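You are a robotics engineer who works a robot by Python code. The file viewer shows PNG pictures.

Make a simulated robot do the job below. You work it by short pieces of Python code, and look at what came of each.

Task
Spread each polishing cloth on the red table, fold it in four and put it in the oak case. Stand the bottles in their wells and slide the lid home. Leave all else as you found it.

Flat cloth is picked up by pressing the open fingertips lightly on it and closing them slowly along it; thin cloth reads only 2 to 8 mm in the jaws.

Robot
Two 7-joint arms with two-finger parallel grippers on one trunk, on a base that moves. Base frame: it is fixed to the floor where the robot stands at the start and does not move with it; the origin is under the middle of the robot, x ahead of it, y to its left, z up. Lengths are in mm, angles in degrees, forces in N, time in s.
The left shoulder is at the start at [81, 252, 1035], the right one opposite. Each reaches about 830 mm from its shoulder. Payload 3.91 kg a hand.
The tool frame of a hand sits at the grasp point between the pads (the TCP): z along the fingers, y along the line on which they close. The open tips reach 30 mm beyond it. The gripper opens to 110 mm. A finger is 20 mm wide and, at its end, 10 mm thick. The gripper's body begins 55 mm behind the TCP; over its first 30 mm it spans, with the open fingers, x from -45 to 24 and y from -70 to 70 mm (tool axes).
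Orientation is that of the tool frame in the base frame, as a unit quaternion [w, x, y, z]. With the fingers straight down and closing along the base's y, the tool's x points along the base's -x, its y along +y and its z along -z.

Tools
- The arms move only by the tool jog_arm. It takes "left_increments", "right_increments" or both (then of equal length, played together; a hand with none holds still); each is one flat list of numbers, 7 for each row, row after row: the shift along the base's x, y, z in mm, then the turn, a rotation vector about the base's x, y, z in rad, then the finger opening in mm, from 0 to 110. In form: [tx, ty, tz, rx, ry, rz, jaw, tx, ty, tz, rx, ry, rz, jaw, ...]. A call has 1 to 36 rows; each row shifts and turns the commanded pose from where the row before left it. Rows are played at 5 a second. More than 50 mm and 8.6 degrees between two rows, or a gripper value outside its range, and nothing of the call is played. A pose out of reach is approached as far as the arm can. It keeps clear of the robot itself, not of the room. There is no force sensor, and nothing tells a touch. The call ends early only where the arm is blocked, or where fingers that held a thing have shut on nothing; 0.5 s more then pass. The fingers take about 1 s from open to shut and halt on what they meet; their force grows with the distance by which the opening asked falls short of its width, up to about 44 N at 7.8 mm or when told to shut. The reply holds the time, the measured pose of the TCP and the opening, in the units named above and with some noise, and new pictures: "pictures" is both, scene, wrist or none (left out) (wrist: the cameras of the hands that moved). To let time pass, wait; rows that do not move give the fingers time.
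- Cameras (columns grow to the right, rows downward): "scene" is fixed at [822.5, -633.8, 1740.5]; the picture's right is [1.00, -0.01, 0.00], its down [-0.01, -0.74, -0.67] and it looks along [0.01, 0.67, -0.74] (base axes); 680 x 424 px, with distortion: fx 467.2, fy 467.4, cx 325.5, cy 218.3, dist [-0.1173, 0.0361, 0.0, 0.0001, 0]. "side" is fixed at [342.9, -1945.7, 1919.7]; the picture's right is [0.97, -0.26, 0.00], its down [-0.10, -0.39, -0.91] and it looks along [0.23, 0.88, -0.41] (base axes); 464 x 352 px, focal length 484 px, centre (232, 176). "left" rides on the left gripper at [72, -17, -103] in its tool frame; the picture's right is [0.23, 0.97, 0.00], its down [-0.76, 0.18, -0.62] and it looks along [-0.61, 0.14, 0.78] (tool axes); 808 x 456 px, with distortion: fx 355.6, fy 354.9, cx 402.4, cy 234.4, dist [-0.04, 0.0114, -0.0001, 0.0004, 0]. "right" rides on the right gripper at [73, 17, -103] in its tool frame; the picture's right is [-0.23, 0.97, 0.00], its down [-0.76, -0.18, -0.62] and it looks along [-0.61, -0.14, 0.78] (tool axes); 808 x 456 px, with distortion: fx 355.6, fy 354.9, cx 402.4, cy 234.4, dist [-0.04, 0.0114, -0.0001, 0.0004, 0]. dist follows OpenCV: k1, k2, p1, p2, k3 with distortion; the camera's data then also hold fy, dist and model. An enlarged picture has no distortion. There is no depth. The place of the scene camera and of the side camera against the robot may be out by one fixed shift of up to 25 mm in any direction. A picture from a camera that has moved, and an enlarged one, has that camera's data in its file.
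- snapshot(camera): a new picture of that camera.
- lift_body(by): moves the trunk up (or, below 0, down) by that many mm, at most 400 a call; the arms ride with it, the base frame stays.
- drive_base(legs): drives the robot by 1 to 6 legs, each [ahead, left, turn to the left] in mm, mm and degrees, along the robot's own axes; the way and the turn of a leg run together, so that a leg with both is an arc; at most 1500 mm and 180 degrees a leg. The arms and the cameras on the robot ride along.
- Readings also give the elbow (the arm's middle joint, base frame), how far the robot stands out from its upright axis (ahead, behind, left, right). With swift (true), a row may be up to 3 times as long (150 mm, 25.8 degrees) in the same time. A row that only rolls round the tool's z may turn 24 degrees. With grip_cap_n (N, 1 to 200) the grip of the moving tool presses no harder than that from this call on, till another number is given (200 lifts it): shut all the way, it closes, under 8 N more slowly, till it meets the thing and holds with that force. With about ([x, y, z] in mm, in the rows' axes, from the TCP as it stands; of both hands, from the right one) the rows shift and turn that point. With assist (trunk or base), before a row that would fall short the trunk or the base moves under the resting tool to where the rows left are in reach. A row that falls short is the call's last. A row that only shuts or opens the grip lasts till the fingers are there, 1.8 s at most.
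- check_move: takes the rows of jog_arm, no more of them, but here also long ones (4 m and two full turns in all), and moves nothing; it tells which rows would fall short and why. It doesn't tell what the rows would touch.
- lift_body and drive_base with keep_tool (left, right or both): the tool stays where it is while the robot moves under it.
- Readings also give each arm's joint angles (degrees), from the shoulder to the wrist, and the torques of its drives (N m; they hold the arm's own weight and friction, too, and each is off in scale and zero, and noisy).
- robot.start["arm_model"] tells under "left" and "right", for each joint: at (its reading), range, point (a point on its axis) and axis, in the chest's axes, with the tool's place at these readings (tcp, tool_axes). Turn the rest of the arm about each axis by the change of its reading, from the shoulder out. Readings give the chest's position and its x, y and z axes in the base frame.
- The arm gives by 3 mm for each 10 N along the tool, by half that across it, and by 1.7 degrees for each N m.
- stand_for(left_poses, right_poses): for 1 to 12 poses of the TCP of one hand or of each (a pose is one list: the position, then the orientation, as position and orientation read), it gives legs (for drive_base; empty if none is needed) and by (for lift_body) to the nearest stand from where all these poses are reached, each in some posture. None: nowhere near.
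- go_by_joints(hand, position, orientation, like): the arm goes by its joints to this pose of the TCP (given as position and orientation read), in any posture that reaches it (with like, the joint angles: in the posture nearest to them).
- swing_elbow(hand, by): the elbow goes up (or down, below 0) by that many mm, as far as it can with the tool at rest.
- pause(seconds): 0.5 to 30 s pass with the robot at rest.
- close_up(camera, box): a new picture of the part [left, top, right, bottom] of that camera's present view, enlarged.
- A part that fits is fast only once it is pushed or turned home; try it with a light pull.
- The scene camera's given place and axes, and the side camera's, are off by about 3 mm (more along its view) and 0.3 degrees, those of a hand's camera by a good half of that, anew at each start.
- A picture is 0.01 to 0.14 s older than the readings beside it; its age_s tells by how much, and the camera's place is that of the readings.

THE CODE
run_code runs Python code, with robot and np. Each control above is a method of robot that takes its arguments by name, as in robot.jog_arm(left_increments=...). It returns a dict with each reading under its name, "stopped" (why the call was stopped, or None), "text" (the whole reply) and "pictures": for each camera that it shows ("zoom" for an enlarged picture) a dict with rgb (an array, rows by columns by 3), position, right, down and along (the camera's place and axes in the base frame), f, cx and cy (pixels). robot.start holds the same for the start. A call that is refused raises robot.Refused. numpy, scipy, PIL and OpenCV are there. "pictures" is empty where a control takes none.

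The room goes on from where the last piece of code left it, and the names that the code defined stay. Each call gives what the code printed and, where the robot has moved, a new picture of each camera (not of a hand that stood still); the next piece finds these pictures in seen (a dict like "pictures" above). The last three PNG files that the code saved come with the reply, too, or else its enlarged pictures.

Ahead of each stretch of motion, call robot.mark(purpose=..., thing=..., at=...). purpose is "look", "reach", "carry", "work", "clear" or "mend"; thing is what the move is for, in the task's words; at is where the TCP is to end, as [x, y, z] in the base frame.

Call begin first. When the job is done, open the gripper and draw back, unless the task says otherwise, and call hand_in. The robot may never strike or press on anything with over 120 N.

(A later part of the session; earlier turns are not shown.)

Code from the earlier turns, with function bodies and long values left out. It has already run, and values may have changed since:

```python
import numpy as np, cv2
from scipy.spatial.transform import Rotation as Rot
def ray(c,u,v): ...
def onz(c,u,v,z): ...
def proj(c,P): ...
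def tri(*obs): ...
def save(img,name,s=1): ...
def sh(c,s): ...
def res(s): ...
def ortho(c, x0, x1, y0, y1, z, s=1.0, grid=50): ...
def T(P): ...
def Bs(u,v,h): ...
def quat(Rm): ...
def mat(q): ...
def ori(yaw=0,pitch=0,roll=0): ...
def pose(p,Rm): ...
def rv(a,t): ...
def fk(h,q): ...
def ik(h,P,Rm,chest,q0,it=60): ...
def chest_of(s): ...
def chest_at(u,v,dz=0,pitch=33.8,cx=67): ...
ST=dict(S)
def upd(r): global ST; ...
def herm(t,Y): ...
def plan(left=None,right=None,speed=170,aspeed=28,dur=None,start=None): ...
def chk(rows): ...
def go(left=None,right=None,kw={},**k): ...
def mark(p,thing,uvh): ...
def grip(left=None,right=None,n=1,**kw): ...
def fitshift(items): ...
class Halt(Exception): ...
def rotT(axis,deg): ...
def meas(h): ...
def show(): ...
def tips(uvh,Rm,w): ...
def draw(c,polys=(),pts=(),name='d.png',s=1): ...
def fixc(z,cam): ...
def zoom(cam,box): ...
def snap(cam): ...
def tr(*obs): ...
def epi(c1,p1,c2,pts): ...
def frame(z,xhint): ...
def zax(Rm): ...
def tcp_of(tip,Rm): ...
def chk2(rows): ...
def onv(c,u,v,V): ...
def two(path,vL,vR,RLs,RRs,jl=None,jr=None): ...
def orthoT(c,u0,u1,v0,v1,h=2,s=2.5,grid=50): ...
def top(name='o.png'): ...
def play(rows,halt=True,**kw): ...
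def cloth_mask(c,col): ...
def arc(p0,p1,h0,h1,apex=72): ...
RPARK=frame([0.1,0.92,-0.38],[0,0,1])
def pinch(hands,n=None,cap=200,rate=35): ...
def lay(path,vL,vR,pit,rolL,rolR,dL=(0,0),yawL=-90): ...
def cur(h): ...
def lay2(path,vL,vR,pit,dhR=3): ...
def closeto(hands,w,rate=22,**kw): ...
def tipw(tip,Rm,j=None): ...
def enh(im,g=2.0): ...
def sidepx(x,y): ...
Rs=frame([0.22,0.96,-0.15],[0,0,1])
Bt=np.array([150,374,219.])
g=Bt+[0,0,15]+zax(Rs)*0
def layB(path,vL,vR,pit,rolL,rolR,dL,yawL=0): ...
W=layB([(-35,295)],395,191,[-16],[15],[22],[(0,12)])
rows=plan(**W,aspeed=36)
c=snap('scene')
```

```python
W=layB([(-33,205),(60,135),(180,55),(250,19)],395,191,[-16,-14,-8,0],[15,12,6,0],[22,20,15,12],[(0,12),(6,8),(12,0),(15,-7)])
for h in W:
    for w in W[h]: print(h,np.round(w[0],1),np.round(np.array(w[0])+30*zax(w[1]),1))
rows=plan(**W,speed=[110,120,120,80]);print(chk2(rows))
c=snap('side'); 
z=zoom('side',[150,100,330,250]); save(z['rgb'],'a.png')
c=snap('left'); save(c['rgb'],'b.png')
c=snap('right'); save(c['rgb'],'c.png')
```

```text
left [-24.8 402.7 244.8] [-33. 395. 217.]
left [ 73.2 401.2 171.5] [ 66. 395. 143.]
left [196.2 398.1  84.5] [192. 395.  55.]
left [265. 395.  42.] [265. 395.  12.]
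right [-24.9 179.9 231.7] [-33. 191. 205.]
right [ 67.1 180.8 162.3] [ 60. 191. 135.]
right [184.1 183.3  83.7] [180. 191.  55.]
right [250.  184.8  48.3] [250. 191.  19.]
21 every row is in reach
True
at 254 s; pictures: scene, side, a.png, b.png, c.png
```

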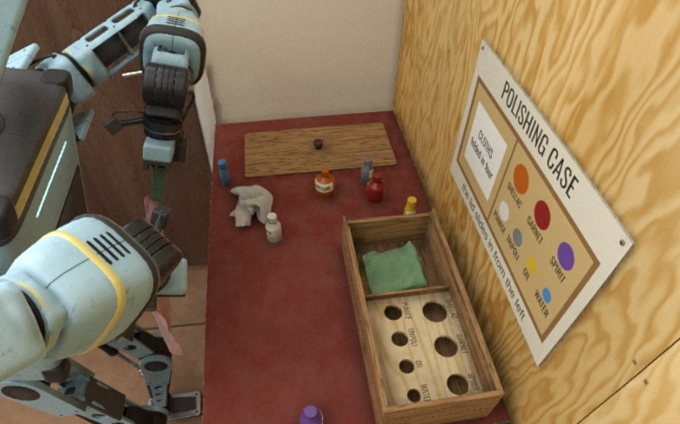

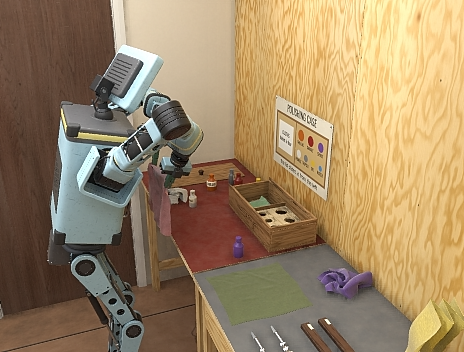

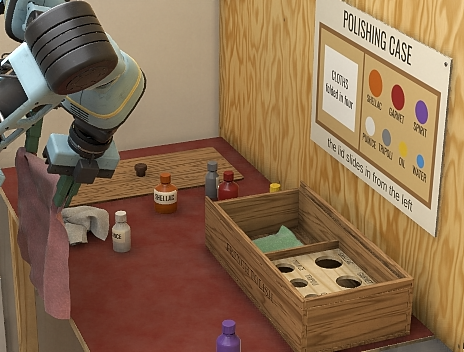

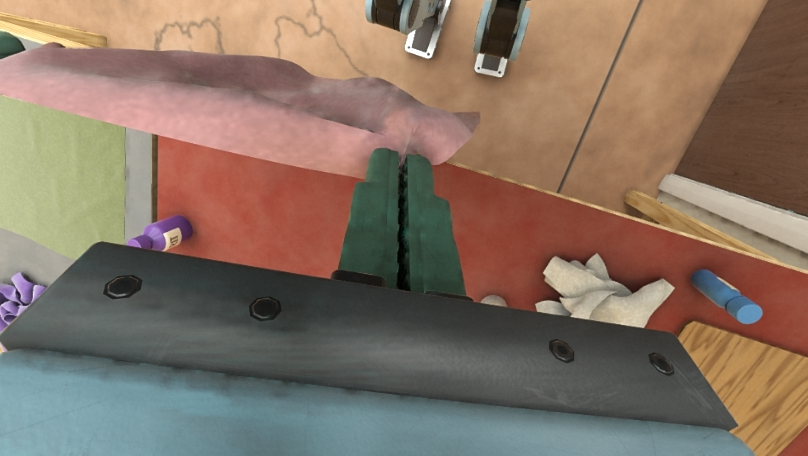

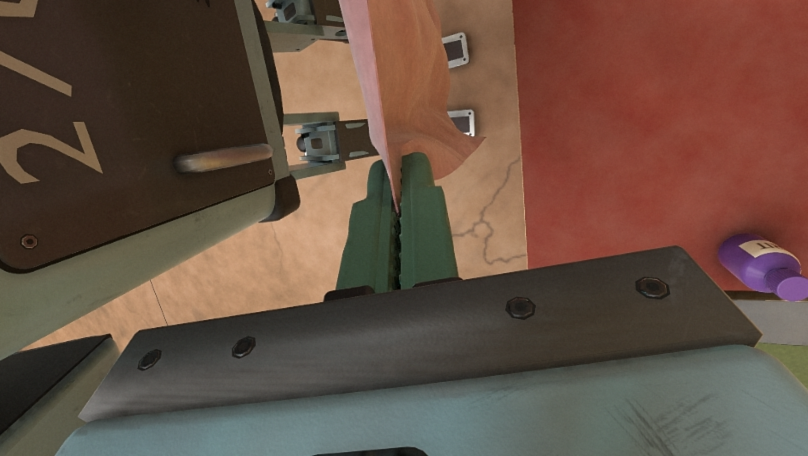

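```python
mark('work','pink polishing cloth: spread it',(265,395,42))
play(rows);show()
a=top()
c=snap('left'); save(c['rgb'],'b.png')
c=snap('right'); save(c['rgb'],'c.png')
```

```text
left uvh [263.7 395.6  42.7] err [-1.3  0.6  0.7] z [-0.0, -0.01, -1.0] y [0.0, 1.0, -0.01] w 1.8 q [  93.   11. -113.   62.   93.  -63.   52.] elb [ 71.9 595.9 369.9] tq [19.6 -0.7  6.2 -2.7 -0.3 -0.5 -0.1]
right uvh [250.5 185.2  47.6] err [ 0.5  0.4 -0.7] z [-0.0, 0.21, -0.98] y [1.0, -0.0, -0.0] w 1.8 q [  99.   20. -122.   72.  -72.   48.  -46.] elb [ 64.2 -34.6 400. ] tq [20.7  1.7  6.8 -0.1 -0.2  0.  -0.1]
t 258.9 base [286.5, -138.9, 6.5] chest [-272.6  310.4  446.4] [0.97, 0.11, -0.23]
at 259 s; pictures: scene, right, left, side, o.png, b.png, c.png
```

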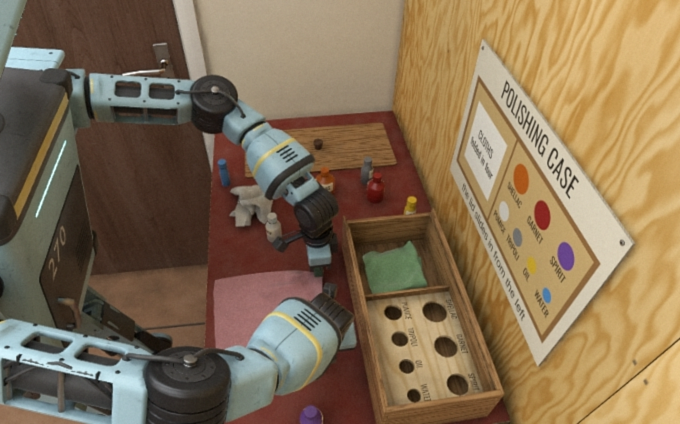

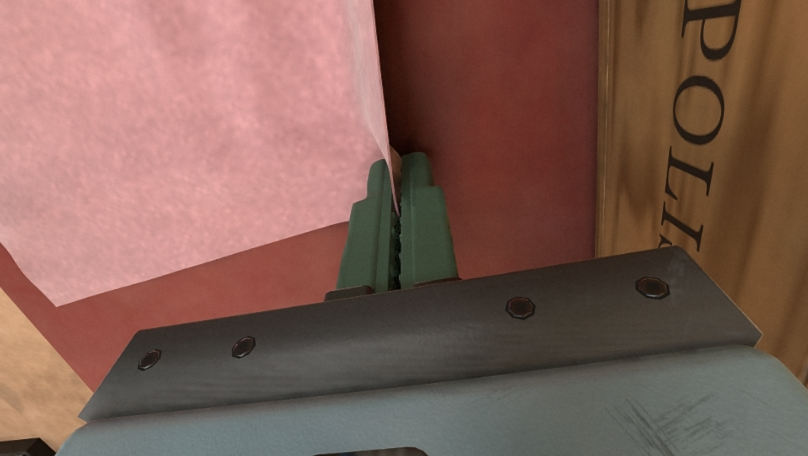

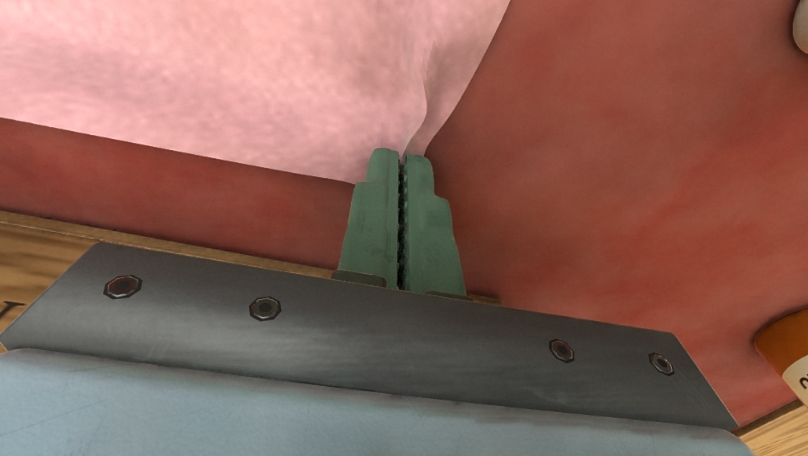

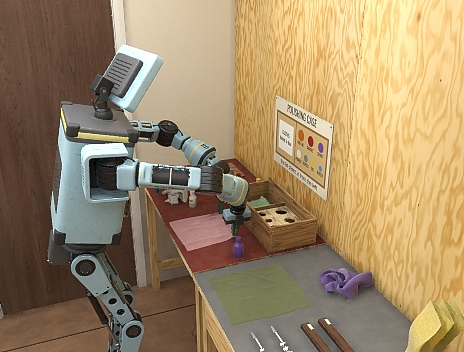

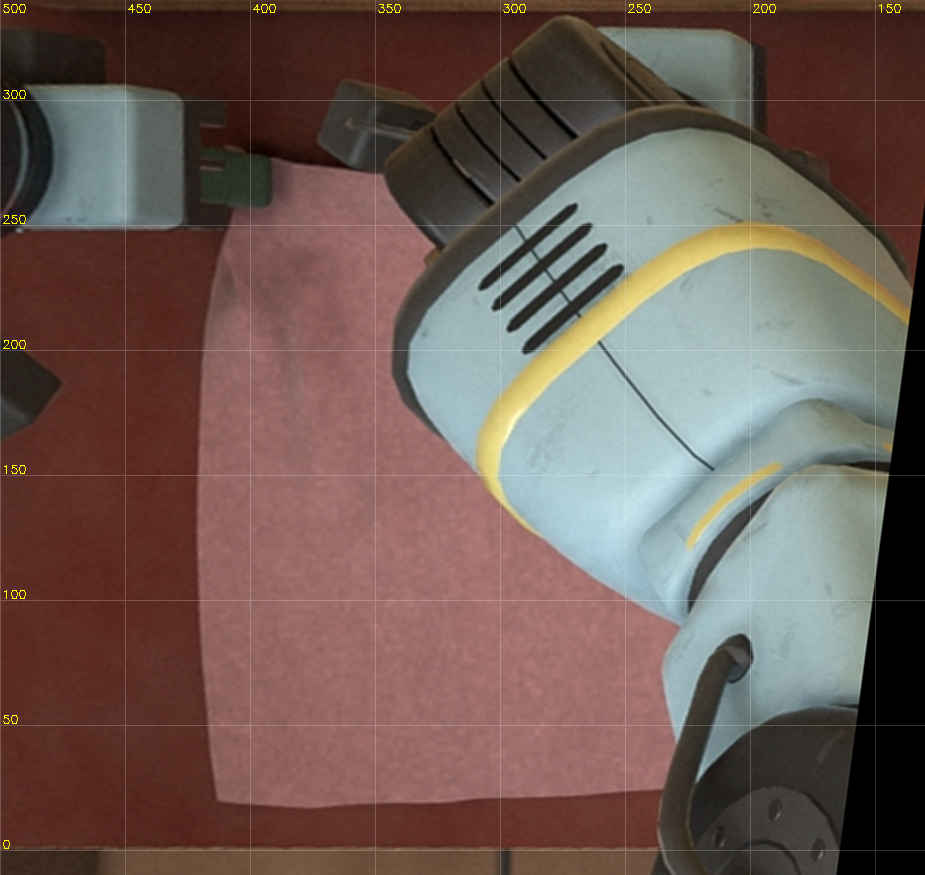

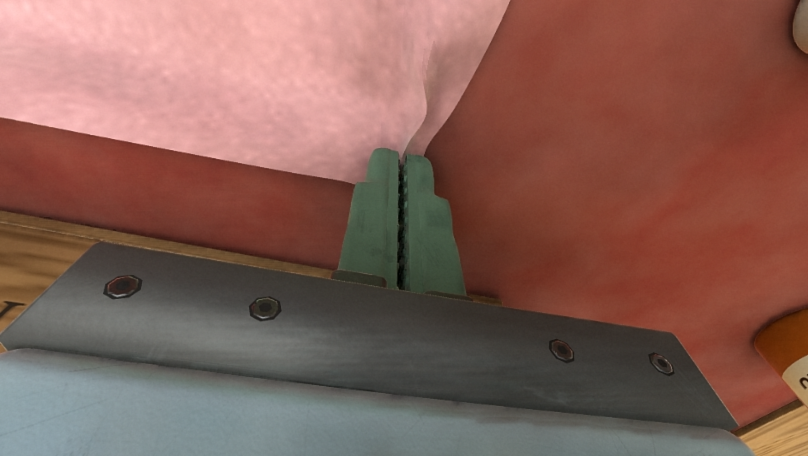

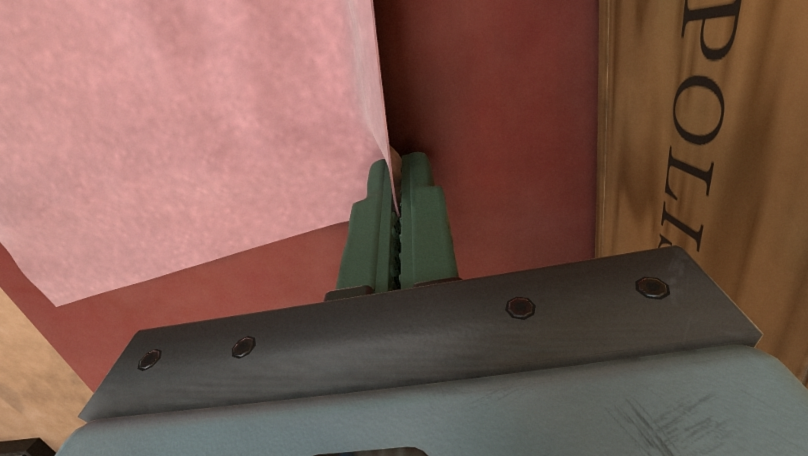

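```python
mark('clear','pink polishing cloth',(265,412,33))
RL=ori(yaw=0);RR=ori(yaw=-90,roll=12)
pr=T(cur('right')[0])
go(left=[((265,395,33),RL,0)],right=[(pr+[2,0,-3],RR,0)],speed=40)
go(left=[((265,412,33),RL,34)],right=[(pr+[8,0,-3],RR,34)],dur=1.6)
show()
c=snap('left'); save(c['rgb'],'b.png')
c=snap('right'); save(c['rgb'],'c.png')
```

```text
left uvh [264.8 411.6  35. ] err [-0.2 -0.4  2. ] z [0.0, 0.0, -1.0] y [0.0, 1.0, 0.0] w 34.1 q [  93.   12. -115.   62.   93.  -62.   51.] elb [ 72.1 604.3 369.1] tq [16.8 -0.4  6.1 -2.6 -0.1 -0.2 -0.1]
right uvh [257.8 184.3  45.5] err [-0.2 -0.5  0.2] z [0.0, 0.21, -0.98] y [1.0, -0.0, 0.0] w 34.1 q [  99.   19. -123.   70.  -71.   47.  -48.] elb [ 66.  -28.6 399. ] tq [20.7  0.8  7.1 -0.2  0.1 -0.1 -0.1]
t 261.7 base [286.5, -138.9, 6.5] chest [-272.7  310.2  446.2] [0.97, 0.11, -0.23]
at 262 s; pictures: scene, right, left, side, b.png, c.png
```

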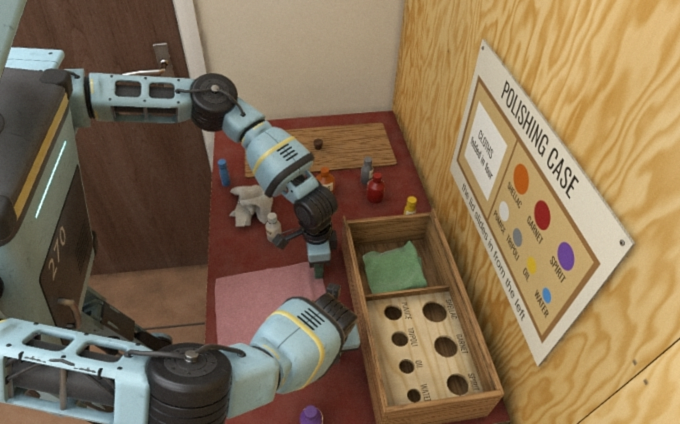

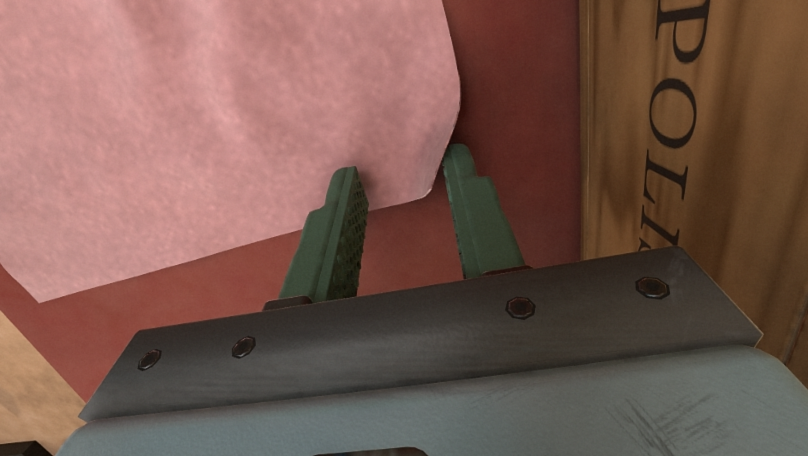

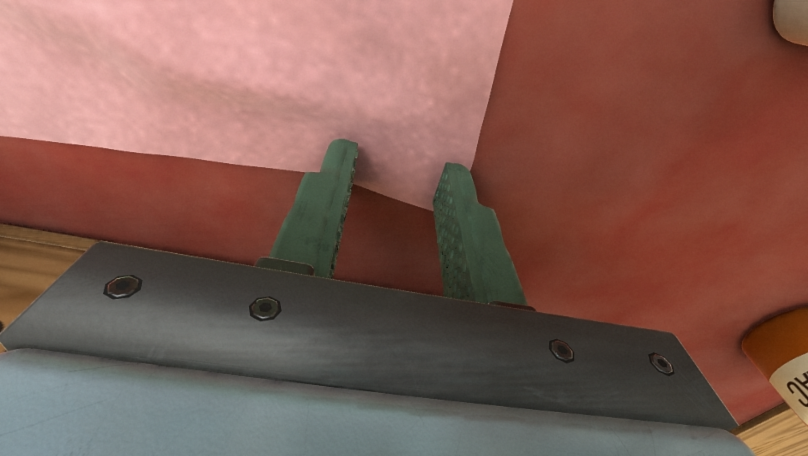

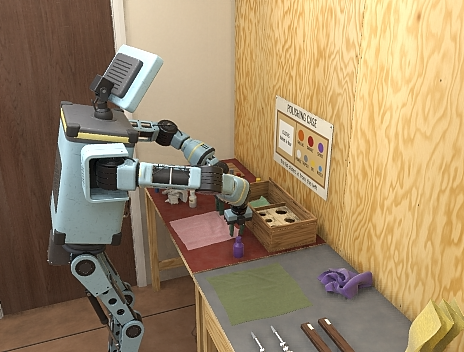

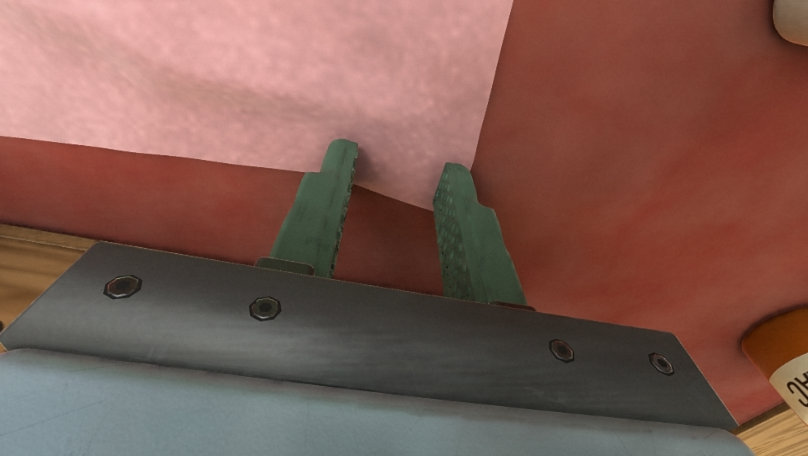

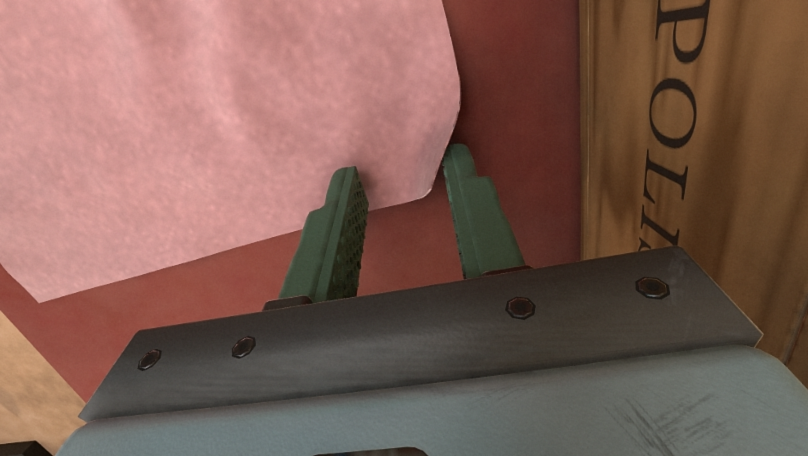

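```python
mark('reach','pink polishing cloth: middles of its side edges',(150,408,105))
R9=ori(yaw=-90)
rows=plan(left=[((263,412,70),ori(yaw=-3),36),((205,410,115),ori(yaw=-48),42),((150,408,105),R9,46)],
          right=[((258,184,82),ori(yaw=-90,roll=11),36),((205,184,120),ori(yaw=-90,roll=5),42),((150,184,108),R9,46)],speed=[80,150,150],aspeed=38)
if chk2(rows): play(rows)
show()
a=top()
cl=snap('left');cr=snap('right')
save(np.hstack([orthoT(cl,-10,340,130,500,2,1.6),orthoT(cr,-10,340,130,500,2,1.6)]),'b.png')
```

```text
17 every row is in reach
left uvh [149.1 407.4 105.1] err [-0.9 -0.6  0.1] z [0.0, -0.0, -1.0] y [1.0, -0.0, 0.0] w 46.3 q [ 104.   24. -117.  101.   85.  -64.  -12.] elb [ 63.2 671.7 432.1] tq [16.5  0.   8.4 -1.3  0.  -0.1 -0.1]
right uvh [150.5 183.4 108.6] err [ 0.5 -0.6  0.6] z [0.0, -0.0, -1.0] y [1.0, -0.0, 0.0] w 46.0 q [ 112.   24. -127.  103.  -90.   56.  -14.] elb [ 57.4 -56.  469.9] tq [17.7  0.5  7.4  0.1 -0.   0.1 -0.1]
t 265.4 base [286.5, -138.9, 6.5] chest [-272.9  310.4  446.9] [0.97, 0.11, -0.23]
at 265 s; pictures: scene, right, left, side, o.png, b.png
```

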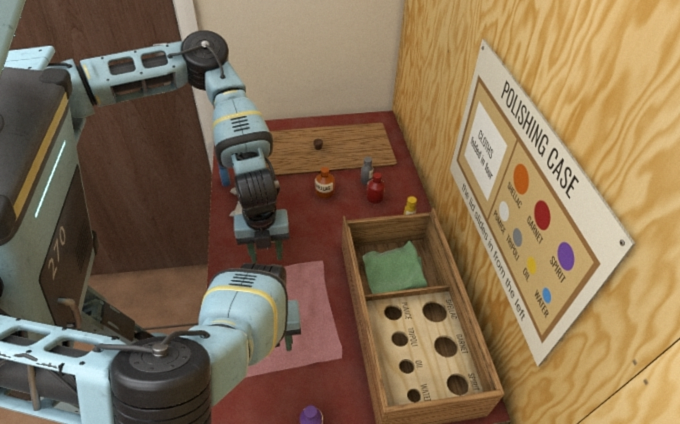

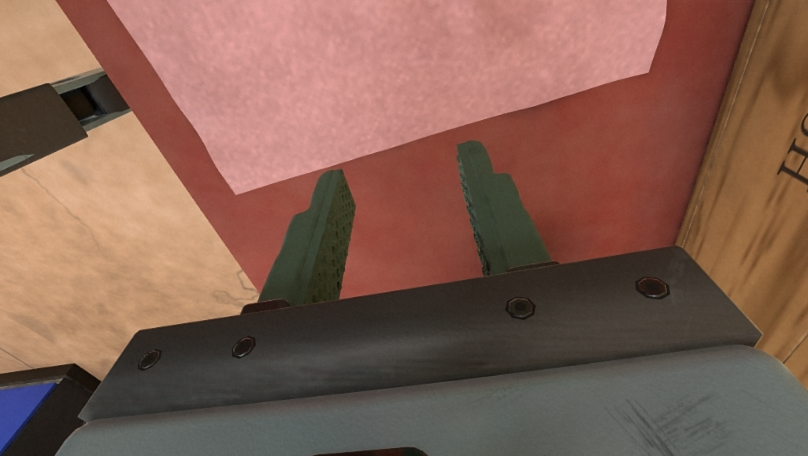

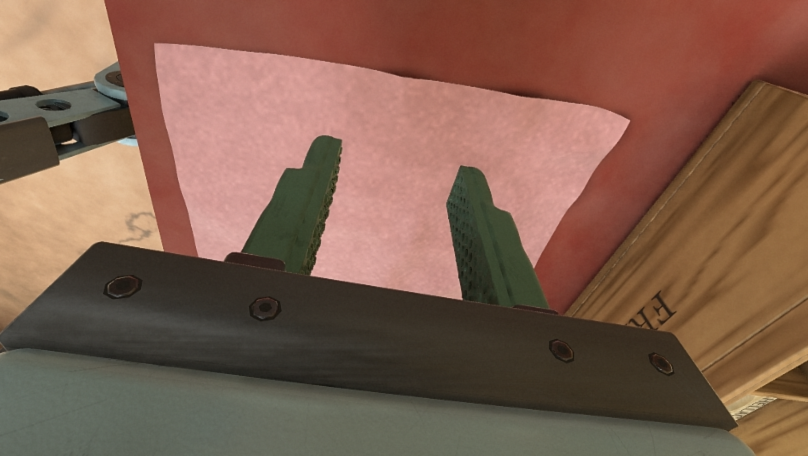

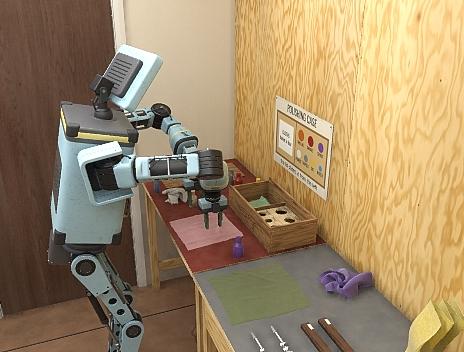

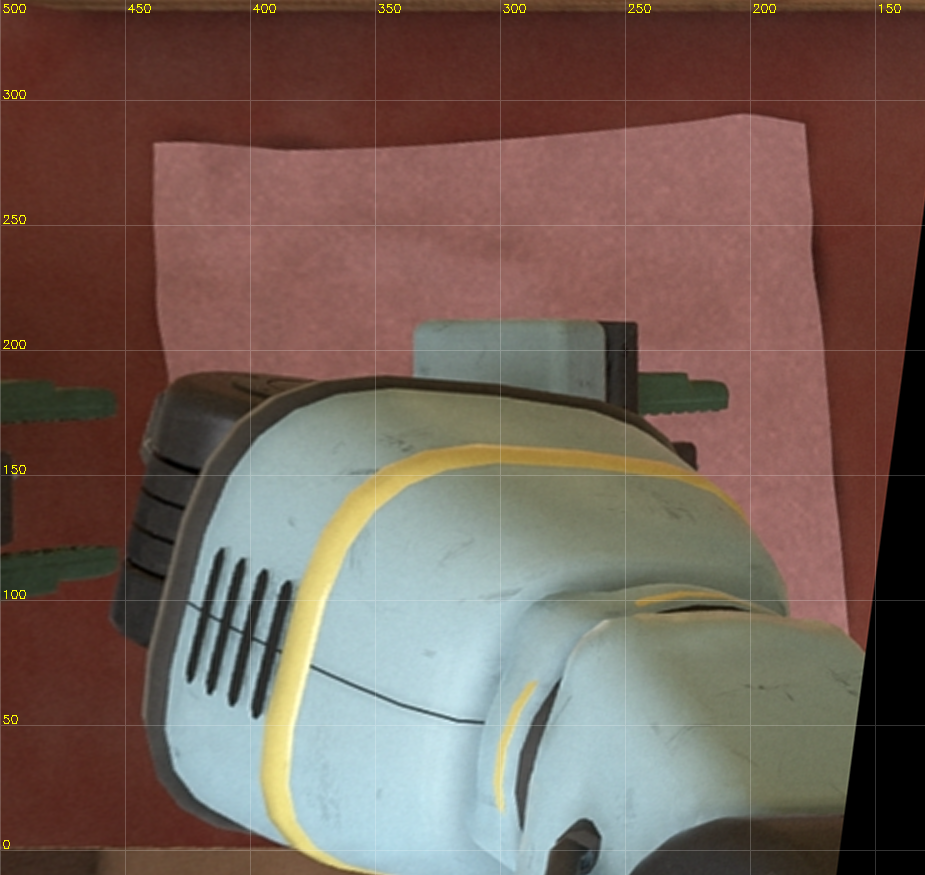

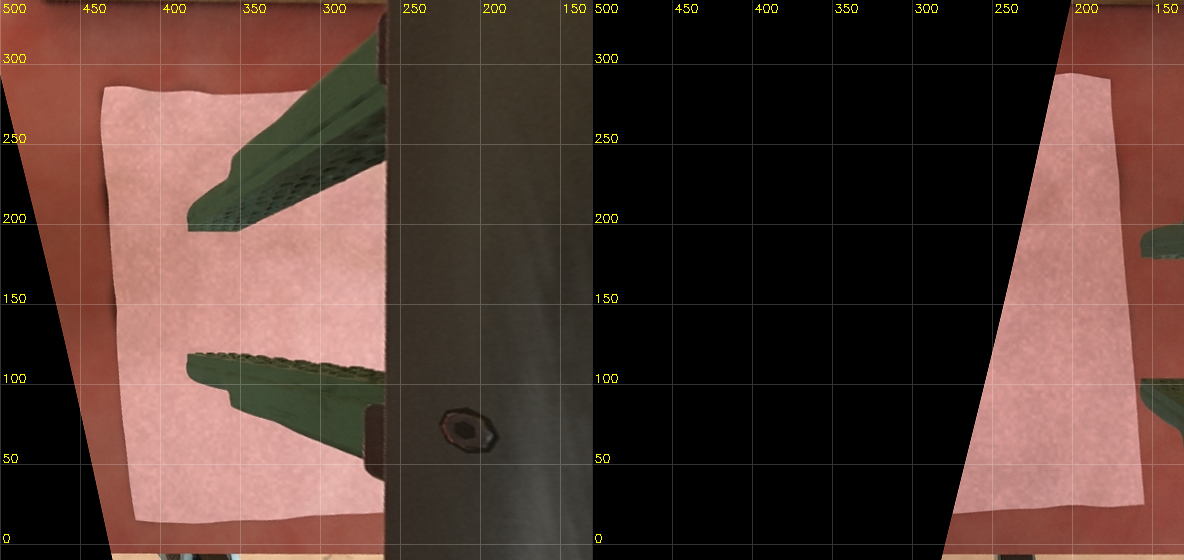

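```python
mark('reach','pink polishing cloth: middles of its side edges',(150.5,412,32.5))
R86=ori(yaw=-87)
go(left=[((150.5,412,52),R86,46),((150.5,412,32.5),R86,46)],right=[((156.5,182,55),R86,46),((156.5,182,35),R86,46)],speed=[110,40])
show()
mark('work','pink polishing cloth: first fold',(150.5,412,32.5))
pinch(['left','right'],rate=22)
show()
c=snap('left'); d=snap('right'); save(np.vstack([c['rgb'],d['rgb']]),'c.png')
```

```text
left uvh [149.8 412.2  35.3] err [-0.7  0.2  2.8] z [0.0, 0.0, -1.0] y [1.0, 0.05, 0.0] w 46.3 q [  97.   21. -120.   94.   80.  -58.  -10.] elb [ 64.4 657.3 389.9] tq [13.9 -0.9  6.6 -1.   0.   0.  -0.1]
right uvh [157.1 182.1  38.3] err [0.6 0.1 3.3] z [0.0, 0.0, -1.0] y [1.0, 0.05, 0.0] w 46.3 q [ 101.   22. -125.   94.  -96.   54.  -19.] elb [ 60.7 -47.2 411. ] tq [14.3 -0.6  5.9  0.7 -0.1 -0.1 -0.1]
t 266.7 base [286.5, -138.9, 6.5] chest [-273.6  310.4  446.5] [0.97, 0.11, -0.23]
left uvh [150.1 411.3  35.5] err [-0.4 -0.7  3. ] z [0.0, 0.0, -1.0] y [1.0, 0.05, 0.0] w 4.9 q [  97.   21. -120.   94.   80.  -58.  -10.] elb [ 64.4 657.3 389.9] tq [14.  -0.7  6.  -0.9 -0.1  0.  -0.1]
right uvh [156.4 182.2  38.2] err [-0.1  0.2  3.2] z [0.0, -0.0, -1.0] y [1.0, 0.05, 0.0] w 1.8 q [ 101.   22. -126.   94.  -96.   54.  -19.] elb [ 61.6 -47.3 411. ] tq [15.6  0.5  5.8  0.4 -0.3  0.1 -0.1]
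t 275.1 base [286.5, -138.9, 6.5] chest [-273.2  310.6  446.2] [0.97, 0.11, -0.23]
at 275 s; pictures: scene, right, left, side, c.png
```

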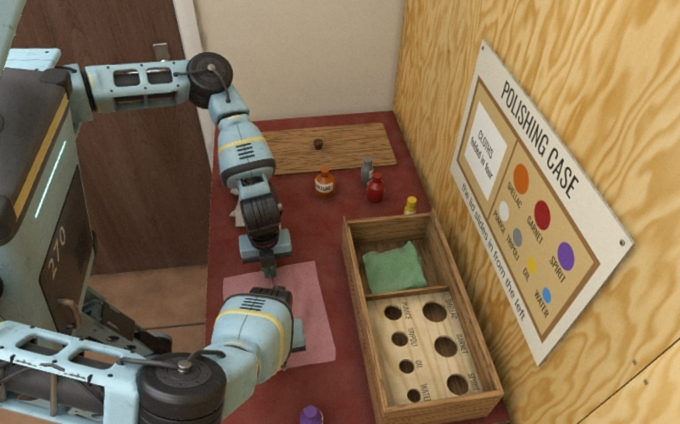

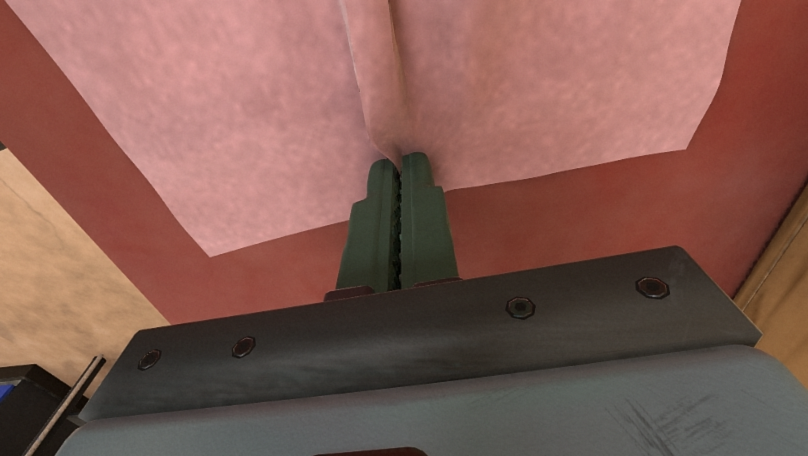

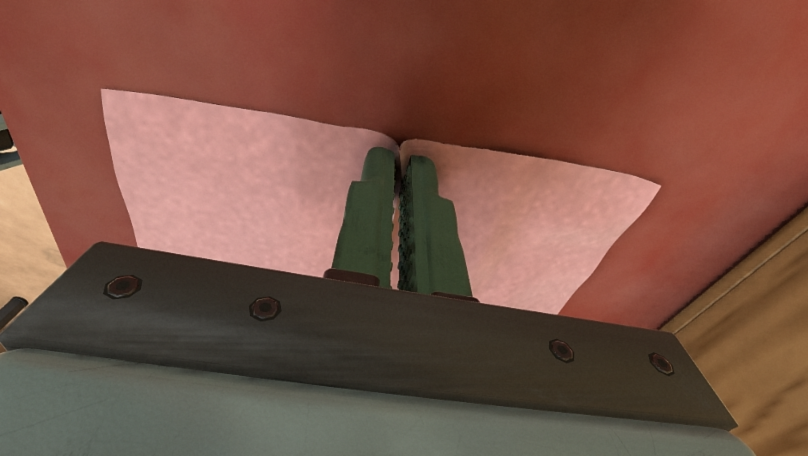

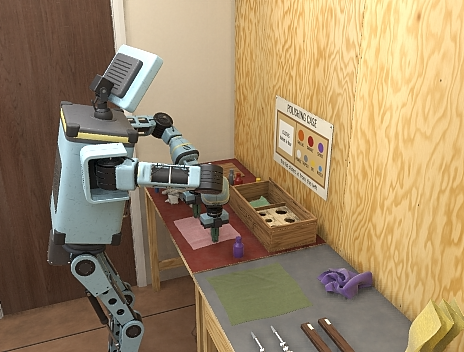

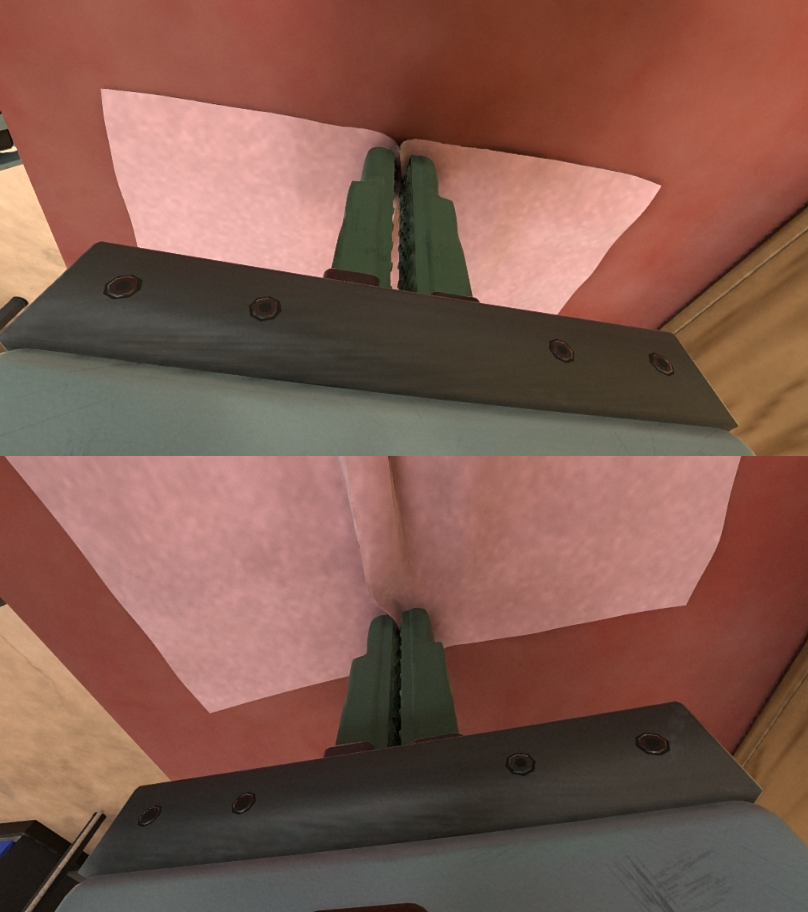

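```python
z=zoom('left',[320,100,480,260]);save(z['rgb'],'a.png')
z=zoom('scene',[240,245,310,300]);save(z['rgb'],'b.png')
```

```text
at 275 s; pictures: a.png, b.png
```

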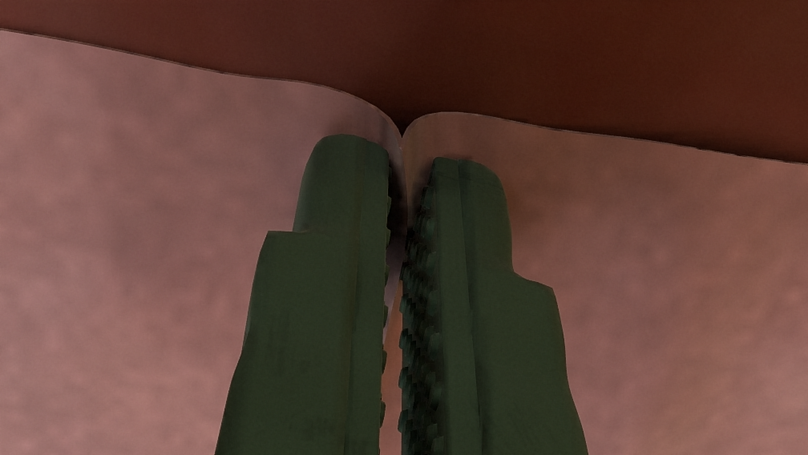

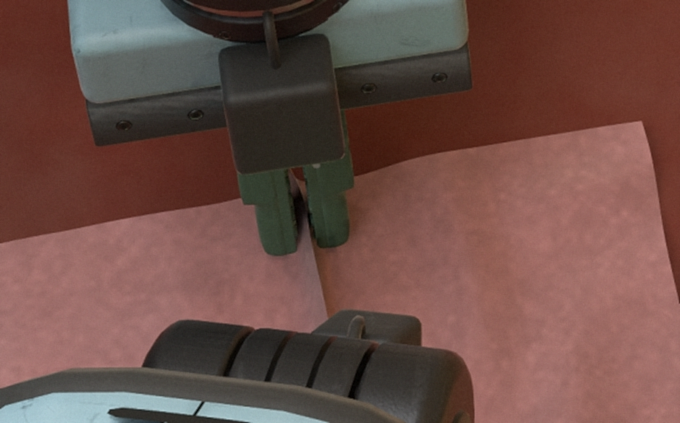

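```python
mark('work','pink polishing cloth: first fold',(65,412,172))
R9=ori(yaw=-90)
go(left=[((148,412,70),R86),((115,412,140),R9),((65,412,172),R9)],right=[((153,182,73),R86),((117,182,143),R9),((65,182,175),R9)],speed=[60,110,110])
show()
c=snap('left'); d=snap('right'); save(np.vstack([c['rgb'],d['rgb']]),'c.png')
z=zoom('side',[150,160,270,260]); save(z['rgb'],'a.png')
```

```text
left uvh [ 64.2 412.5 172.2] err [-0.8  0.5  0.2] z [0.0, -0.0, -1.0] y [1.0, -0.0, 0.0] w 1.8 q [ 113.   29. -116.  123.   85.  -68.    4.] elb [ 51.3 698.3 479.9] tq [15.  -0.1  8.3 -0.8  0.  -0.3 -0.1]
right uvh [ 64.9 181.3 174.8] err [-0.1 -0.7 -0.2] z [-0.0, 0.0, -1.0] y [1.0, -0.0, -0.0] w 1.8 q [ 119.   31. -122.  125.  -92.   63.    0.] elb [ 37.4 -92.6 504.1] tq [15.8  0.3  7.8  1.2 -0.2  0.1 -0.1]
t 277.6 base [286.5, -138.9, 6.5] chest [-272.   310.2  446.3] [0.97, 0.11, -0.24]
at 279 s; pictures: scene, right, left, side, c.png, a.png
```

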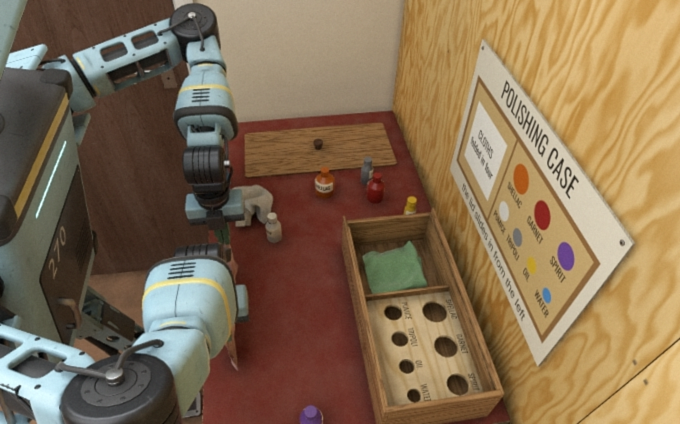

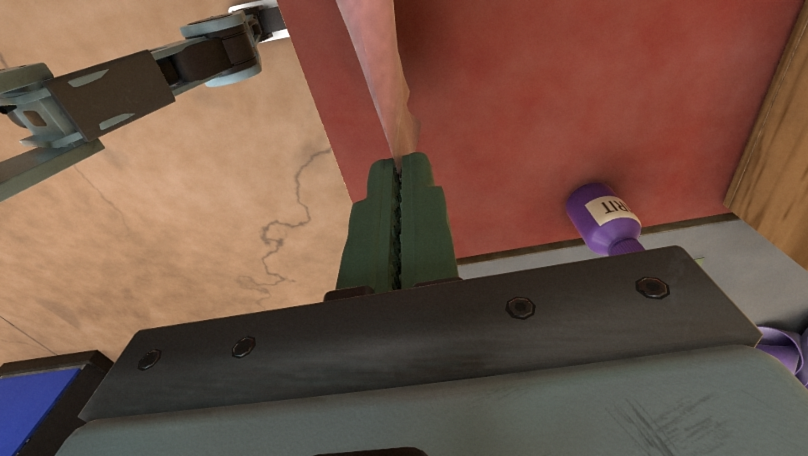

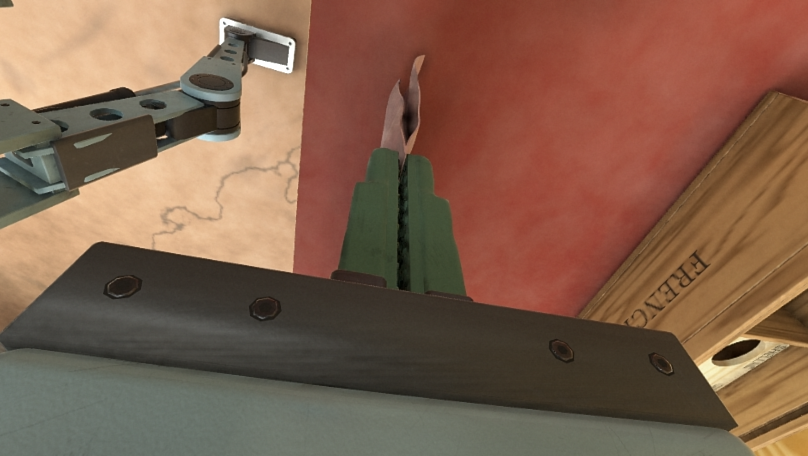

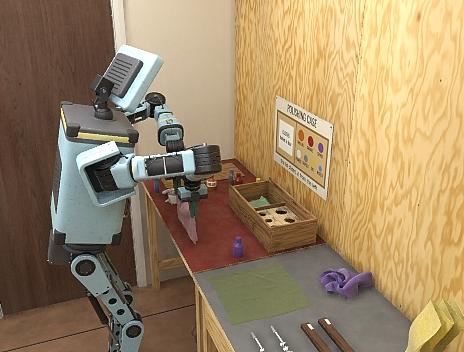

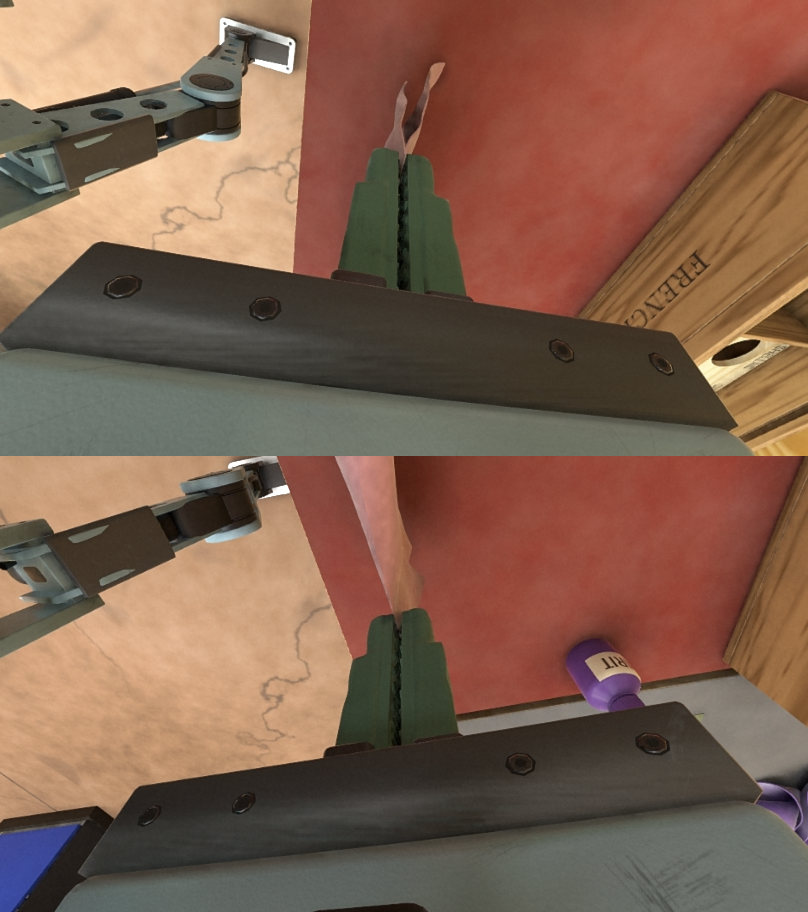

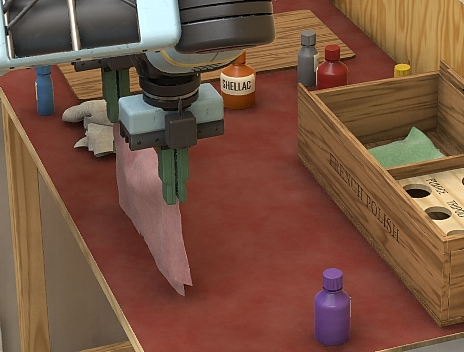

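```python
mark('work','pink polishing cloth: first fold',(229,412,46))
rows=plan(**lay2([(82,120),(130,98),(188,52),(220,17)],412,182,[-7,-11,-16,-18]),speed=[80,100,100,70])
if chk2(rows): play(rows)
show()
c=snap('left'); d=snap('right'); save(np.vstack([c['rgb'],d['rgb']]),'c.png')
z=zoom('side',[150,160,270,260]); save(z['rgb'],'a.png')
```

```text
12 every row is in reach
left uvh [228.1 411.8  45.6] err [-1.1 -0.2  0.1] z [-0.3, -0.0, -0.95] y [0.95, -0.0, -0.3] w 1.8 q [  91.   10. -111.   54.  106.  -77.  -49.] elb [ 70.4 591.1 358. ] tq [20.5 -0.6  6.5 -1.9  0.1 -0.3 -0.1]
right uvh [229.2 180.9  48.7] err [-0.1 -1.1  0.2] z [-0.3, -0.0, -0.95] y [0.95, -0.0, -0.3] w 1.8 q [  94.   12. -116.   56.  -70.   75.  -51.] elb [ 70.1  14.1 372. ] tq [20.5  0.2  6.2 -0.3  0.1  0.3 -0.2]
t 282.1 base [286.5, -138.9, 6.5] chest [-272.3  310.   446.3] [0.97, 0.11, -0.24]
at 282 s; pictures: scene, right, left, side, c.png, a.png
```

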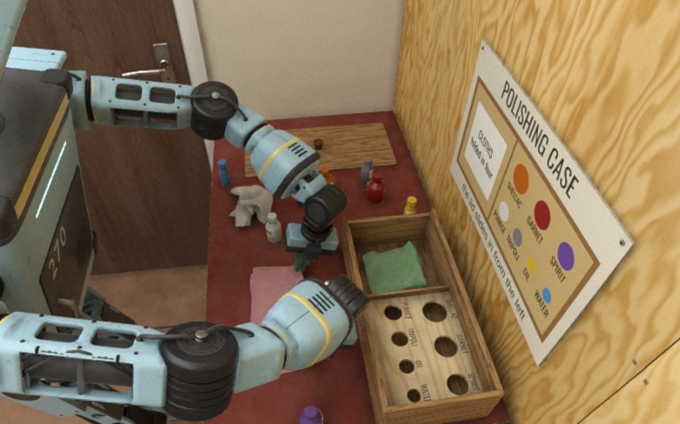

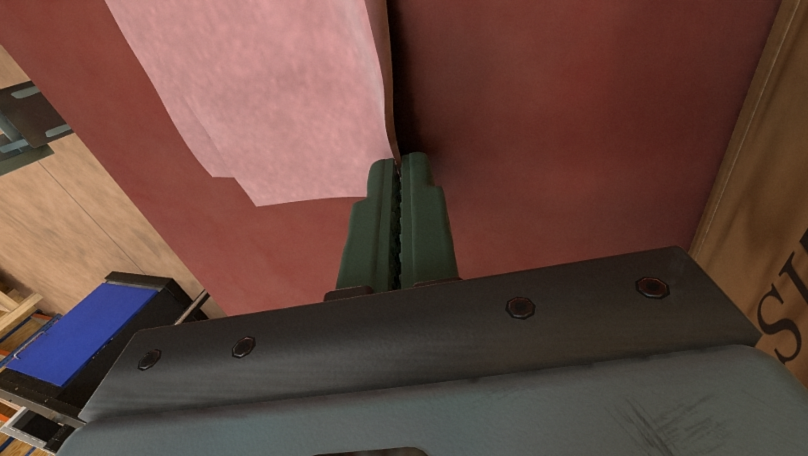

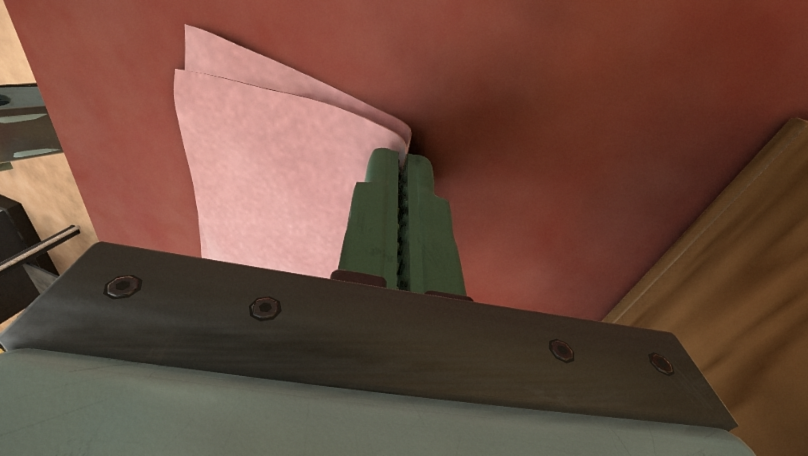

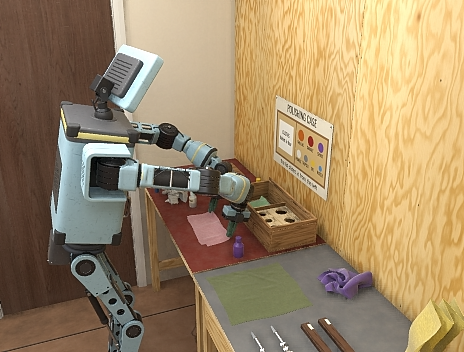

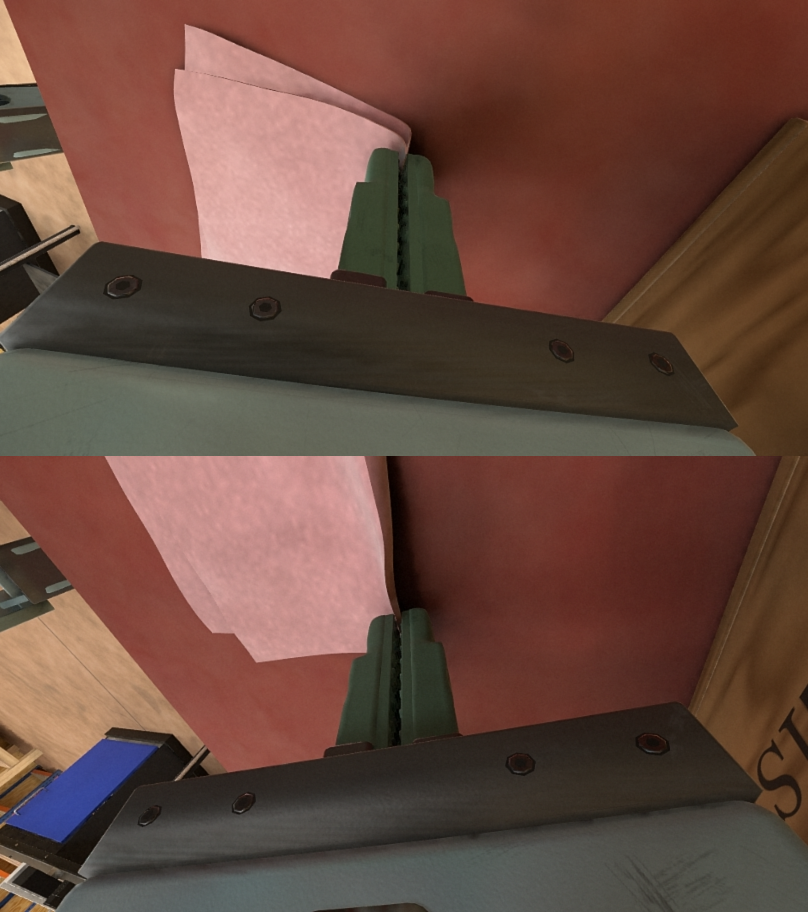

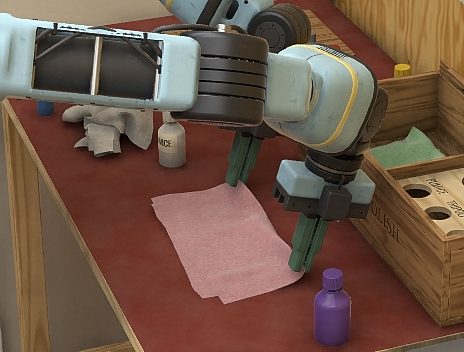

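```python
mark('clear','pink polishing cloth',(160,300,130))
pl=T(cur('left')[0]);pr=T(cur('right')[0]);Rq=ori(yaw=-90,pitch=-18)
go(left=[(pl+[4,0,1],Rq,36)],right=[(pr+[4,0,1],Rq,36)],dur=0.8)
rows=plan(left=[(pl+[14,0,45],ori(yaw=-88,pitch=-15),40),((205,365,135),ori(yaw=-48,pitch=-7),62),((160,300,135),ori(yaw=0),84)],
          right=[(pr+[14,0,48],ori(yaw=-90,pitch=-15),40),((215,130,200),Rot.from_rotvec(0.5*Rot.from_matrix(RPARK@Rq.T).as_rotvec()).as_matrix()@Rq,44),((160,0,250),RPARK,44)],speed=[90,170,170],aspeed=38)
if chk2(rows): play(rows)
show()
a=top()
cl=snap('left');save(orthoT(cl,-10,340,130,500,4),'b.png')
```

```text
18 every row is in reach
left uvh [159.7 300.1 134.6] err [-0.3  0.1 -0.4] z [-0.0, 0.0, -1.0] y [0.0, 1.0, 0.0] w 84.2 q [ 110.    5. -119.   88.   99.  -62.   80.] elb [ 82.1 562.6 466.2] tq [17.2  0.7  7.7 -2.3 -0.1 -0.1 -0. ]
right uvh [160.4  -1.2 250.3] err [ 0.4 -1.2  0.3] z [0.1, 0.92, -0.38] y [0.99, -0.11, 0.0] w 42.4 q [ 83.  75. -85.  96. -25.  59. -94.] elb [-145.9 -255.9  403.1] tq [11.6  4.   8.9  1.4  0.8  0.2 -0.1]
t 287.6 base [286.5, -138.9, 6.5] chest [-272.1  310.   446. ] [0.97, 0.11, -0.24]
at 288 s; pictures: scene, right, left, side, o.png, b.png
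```

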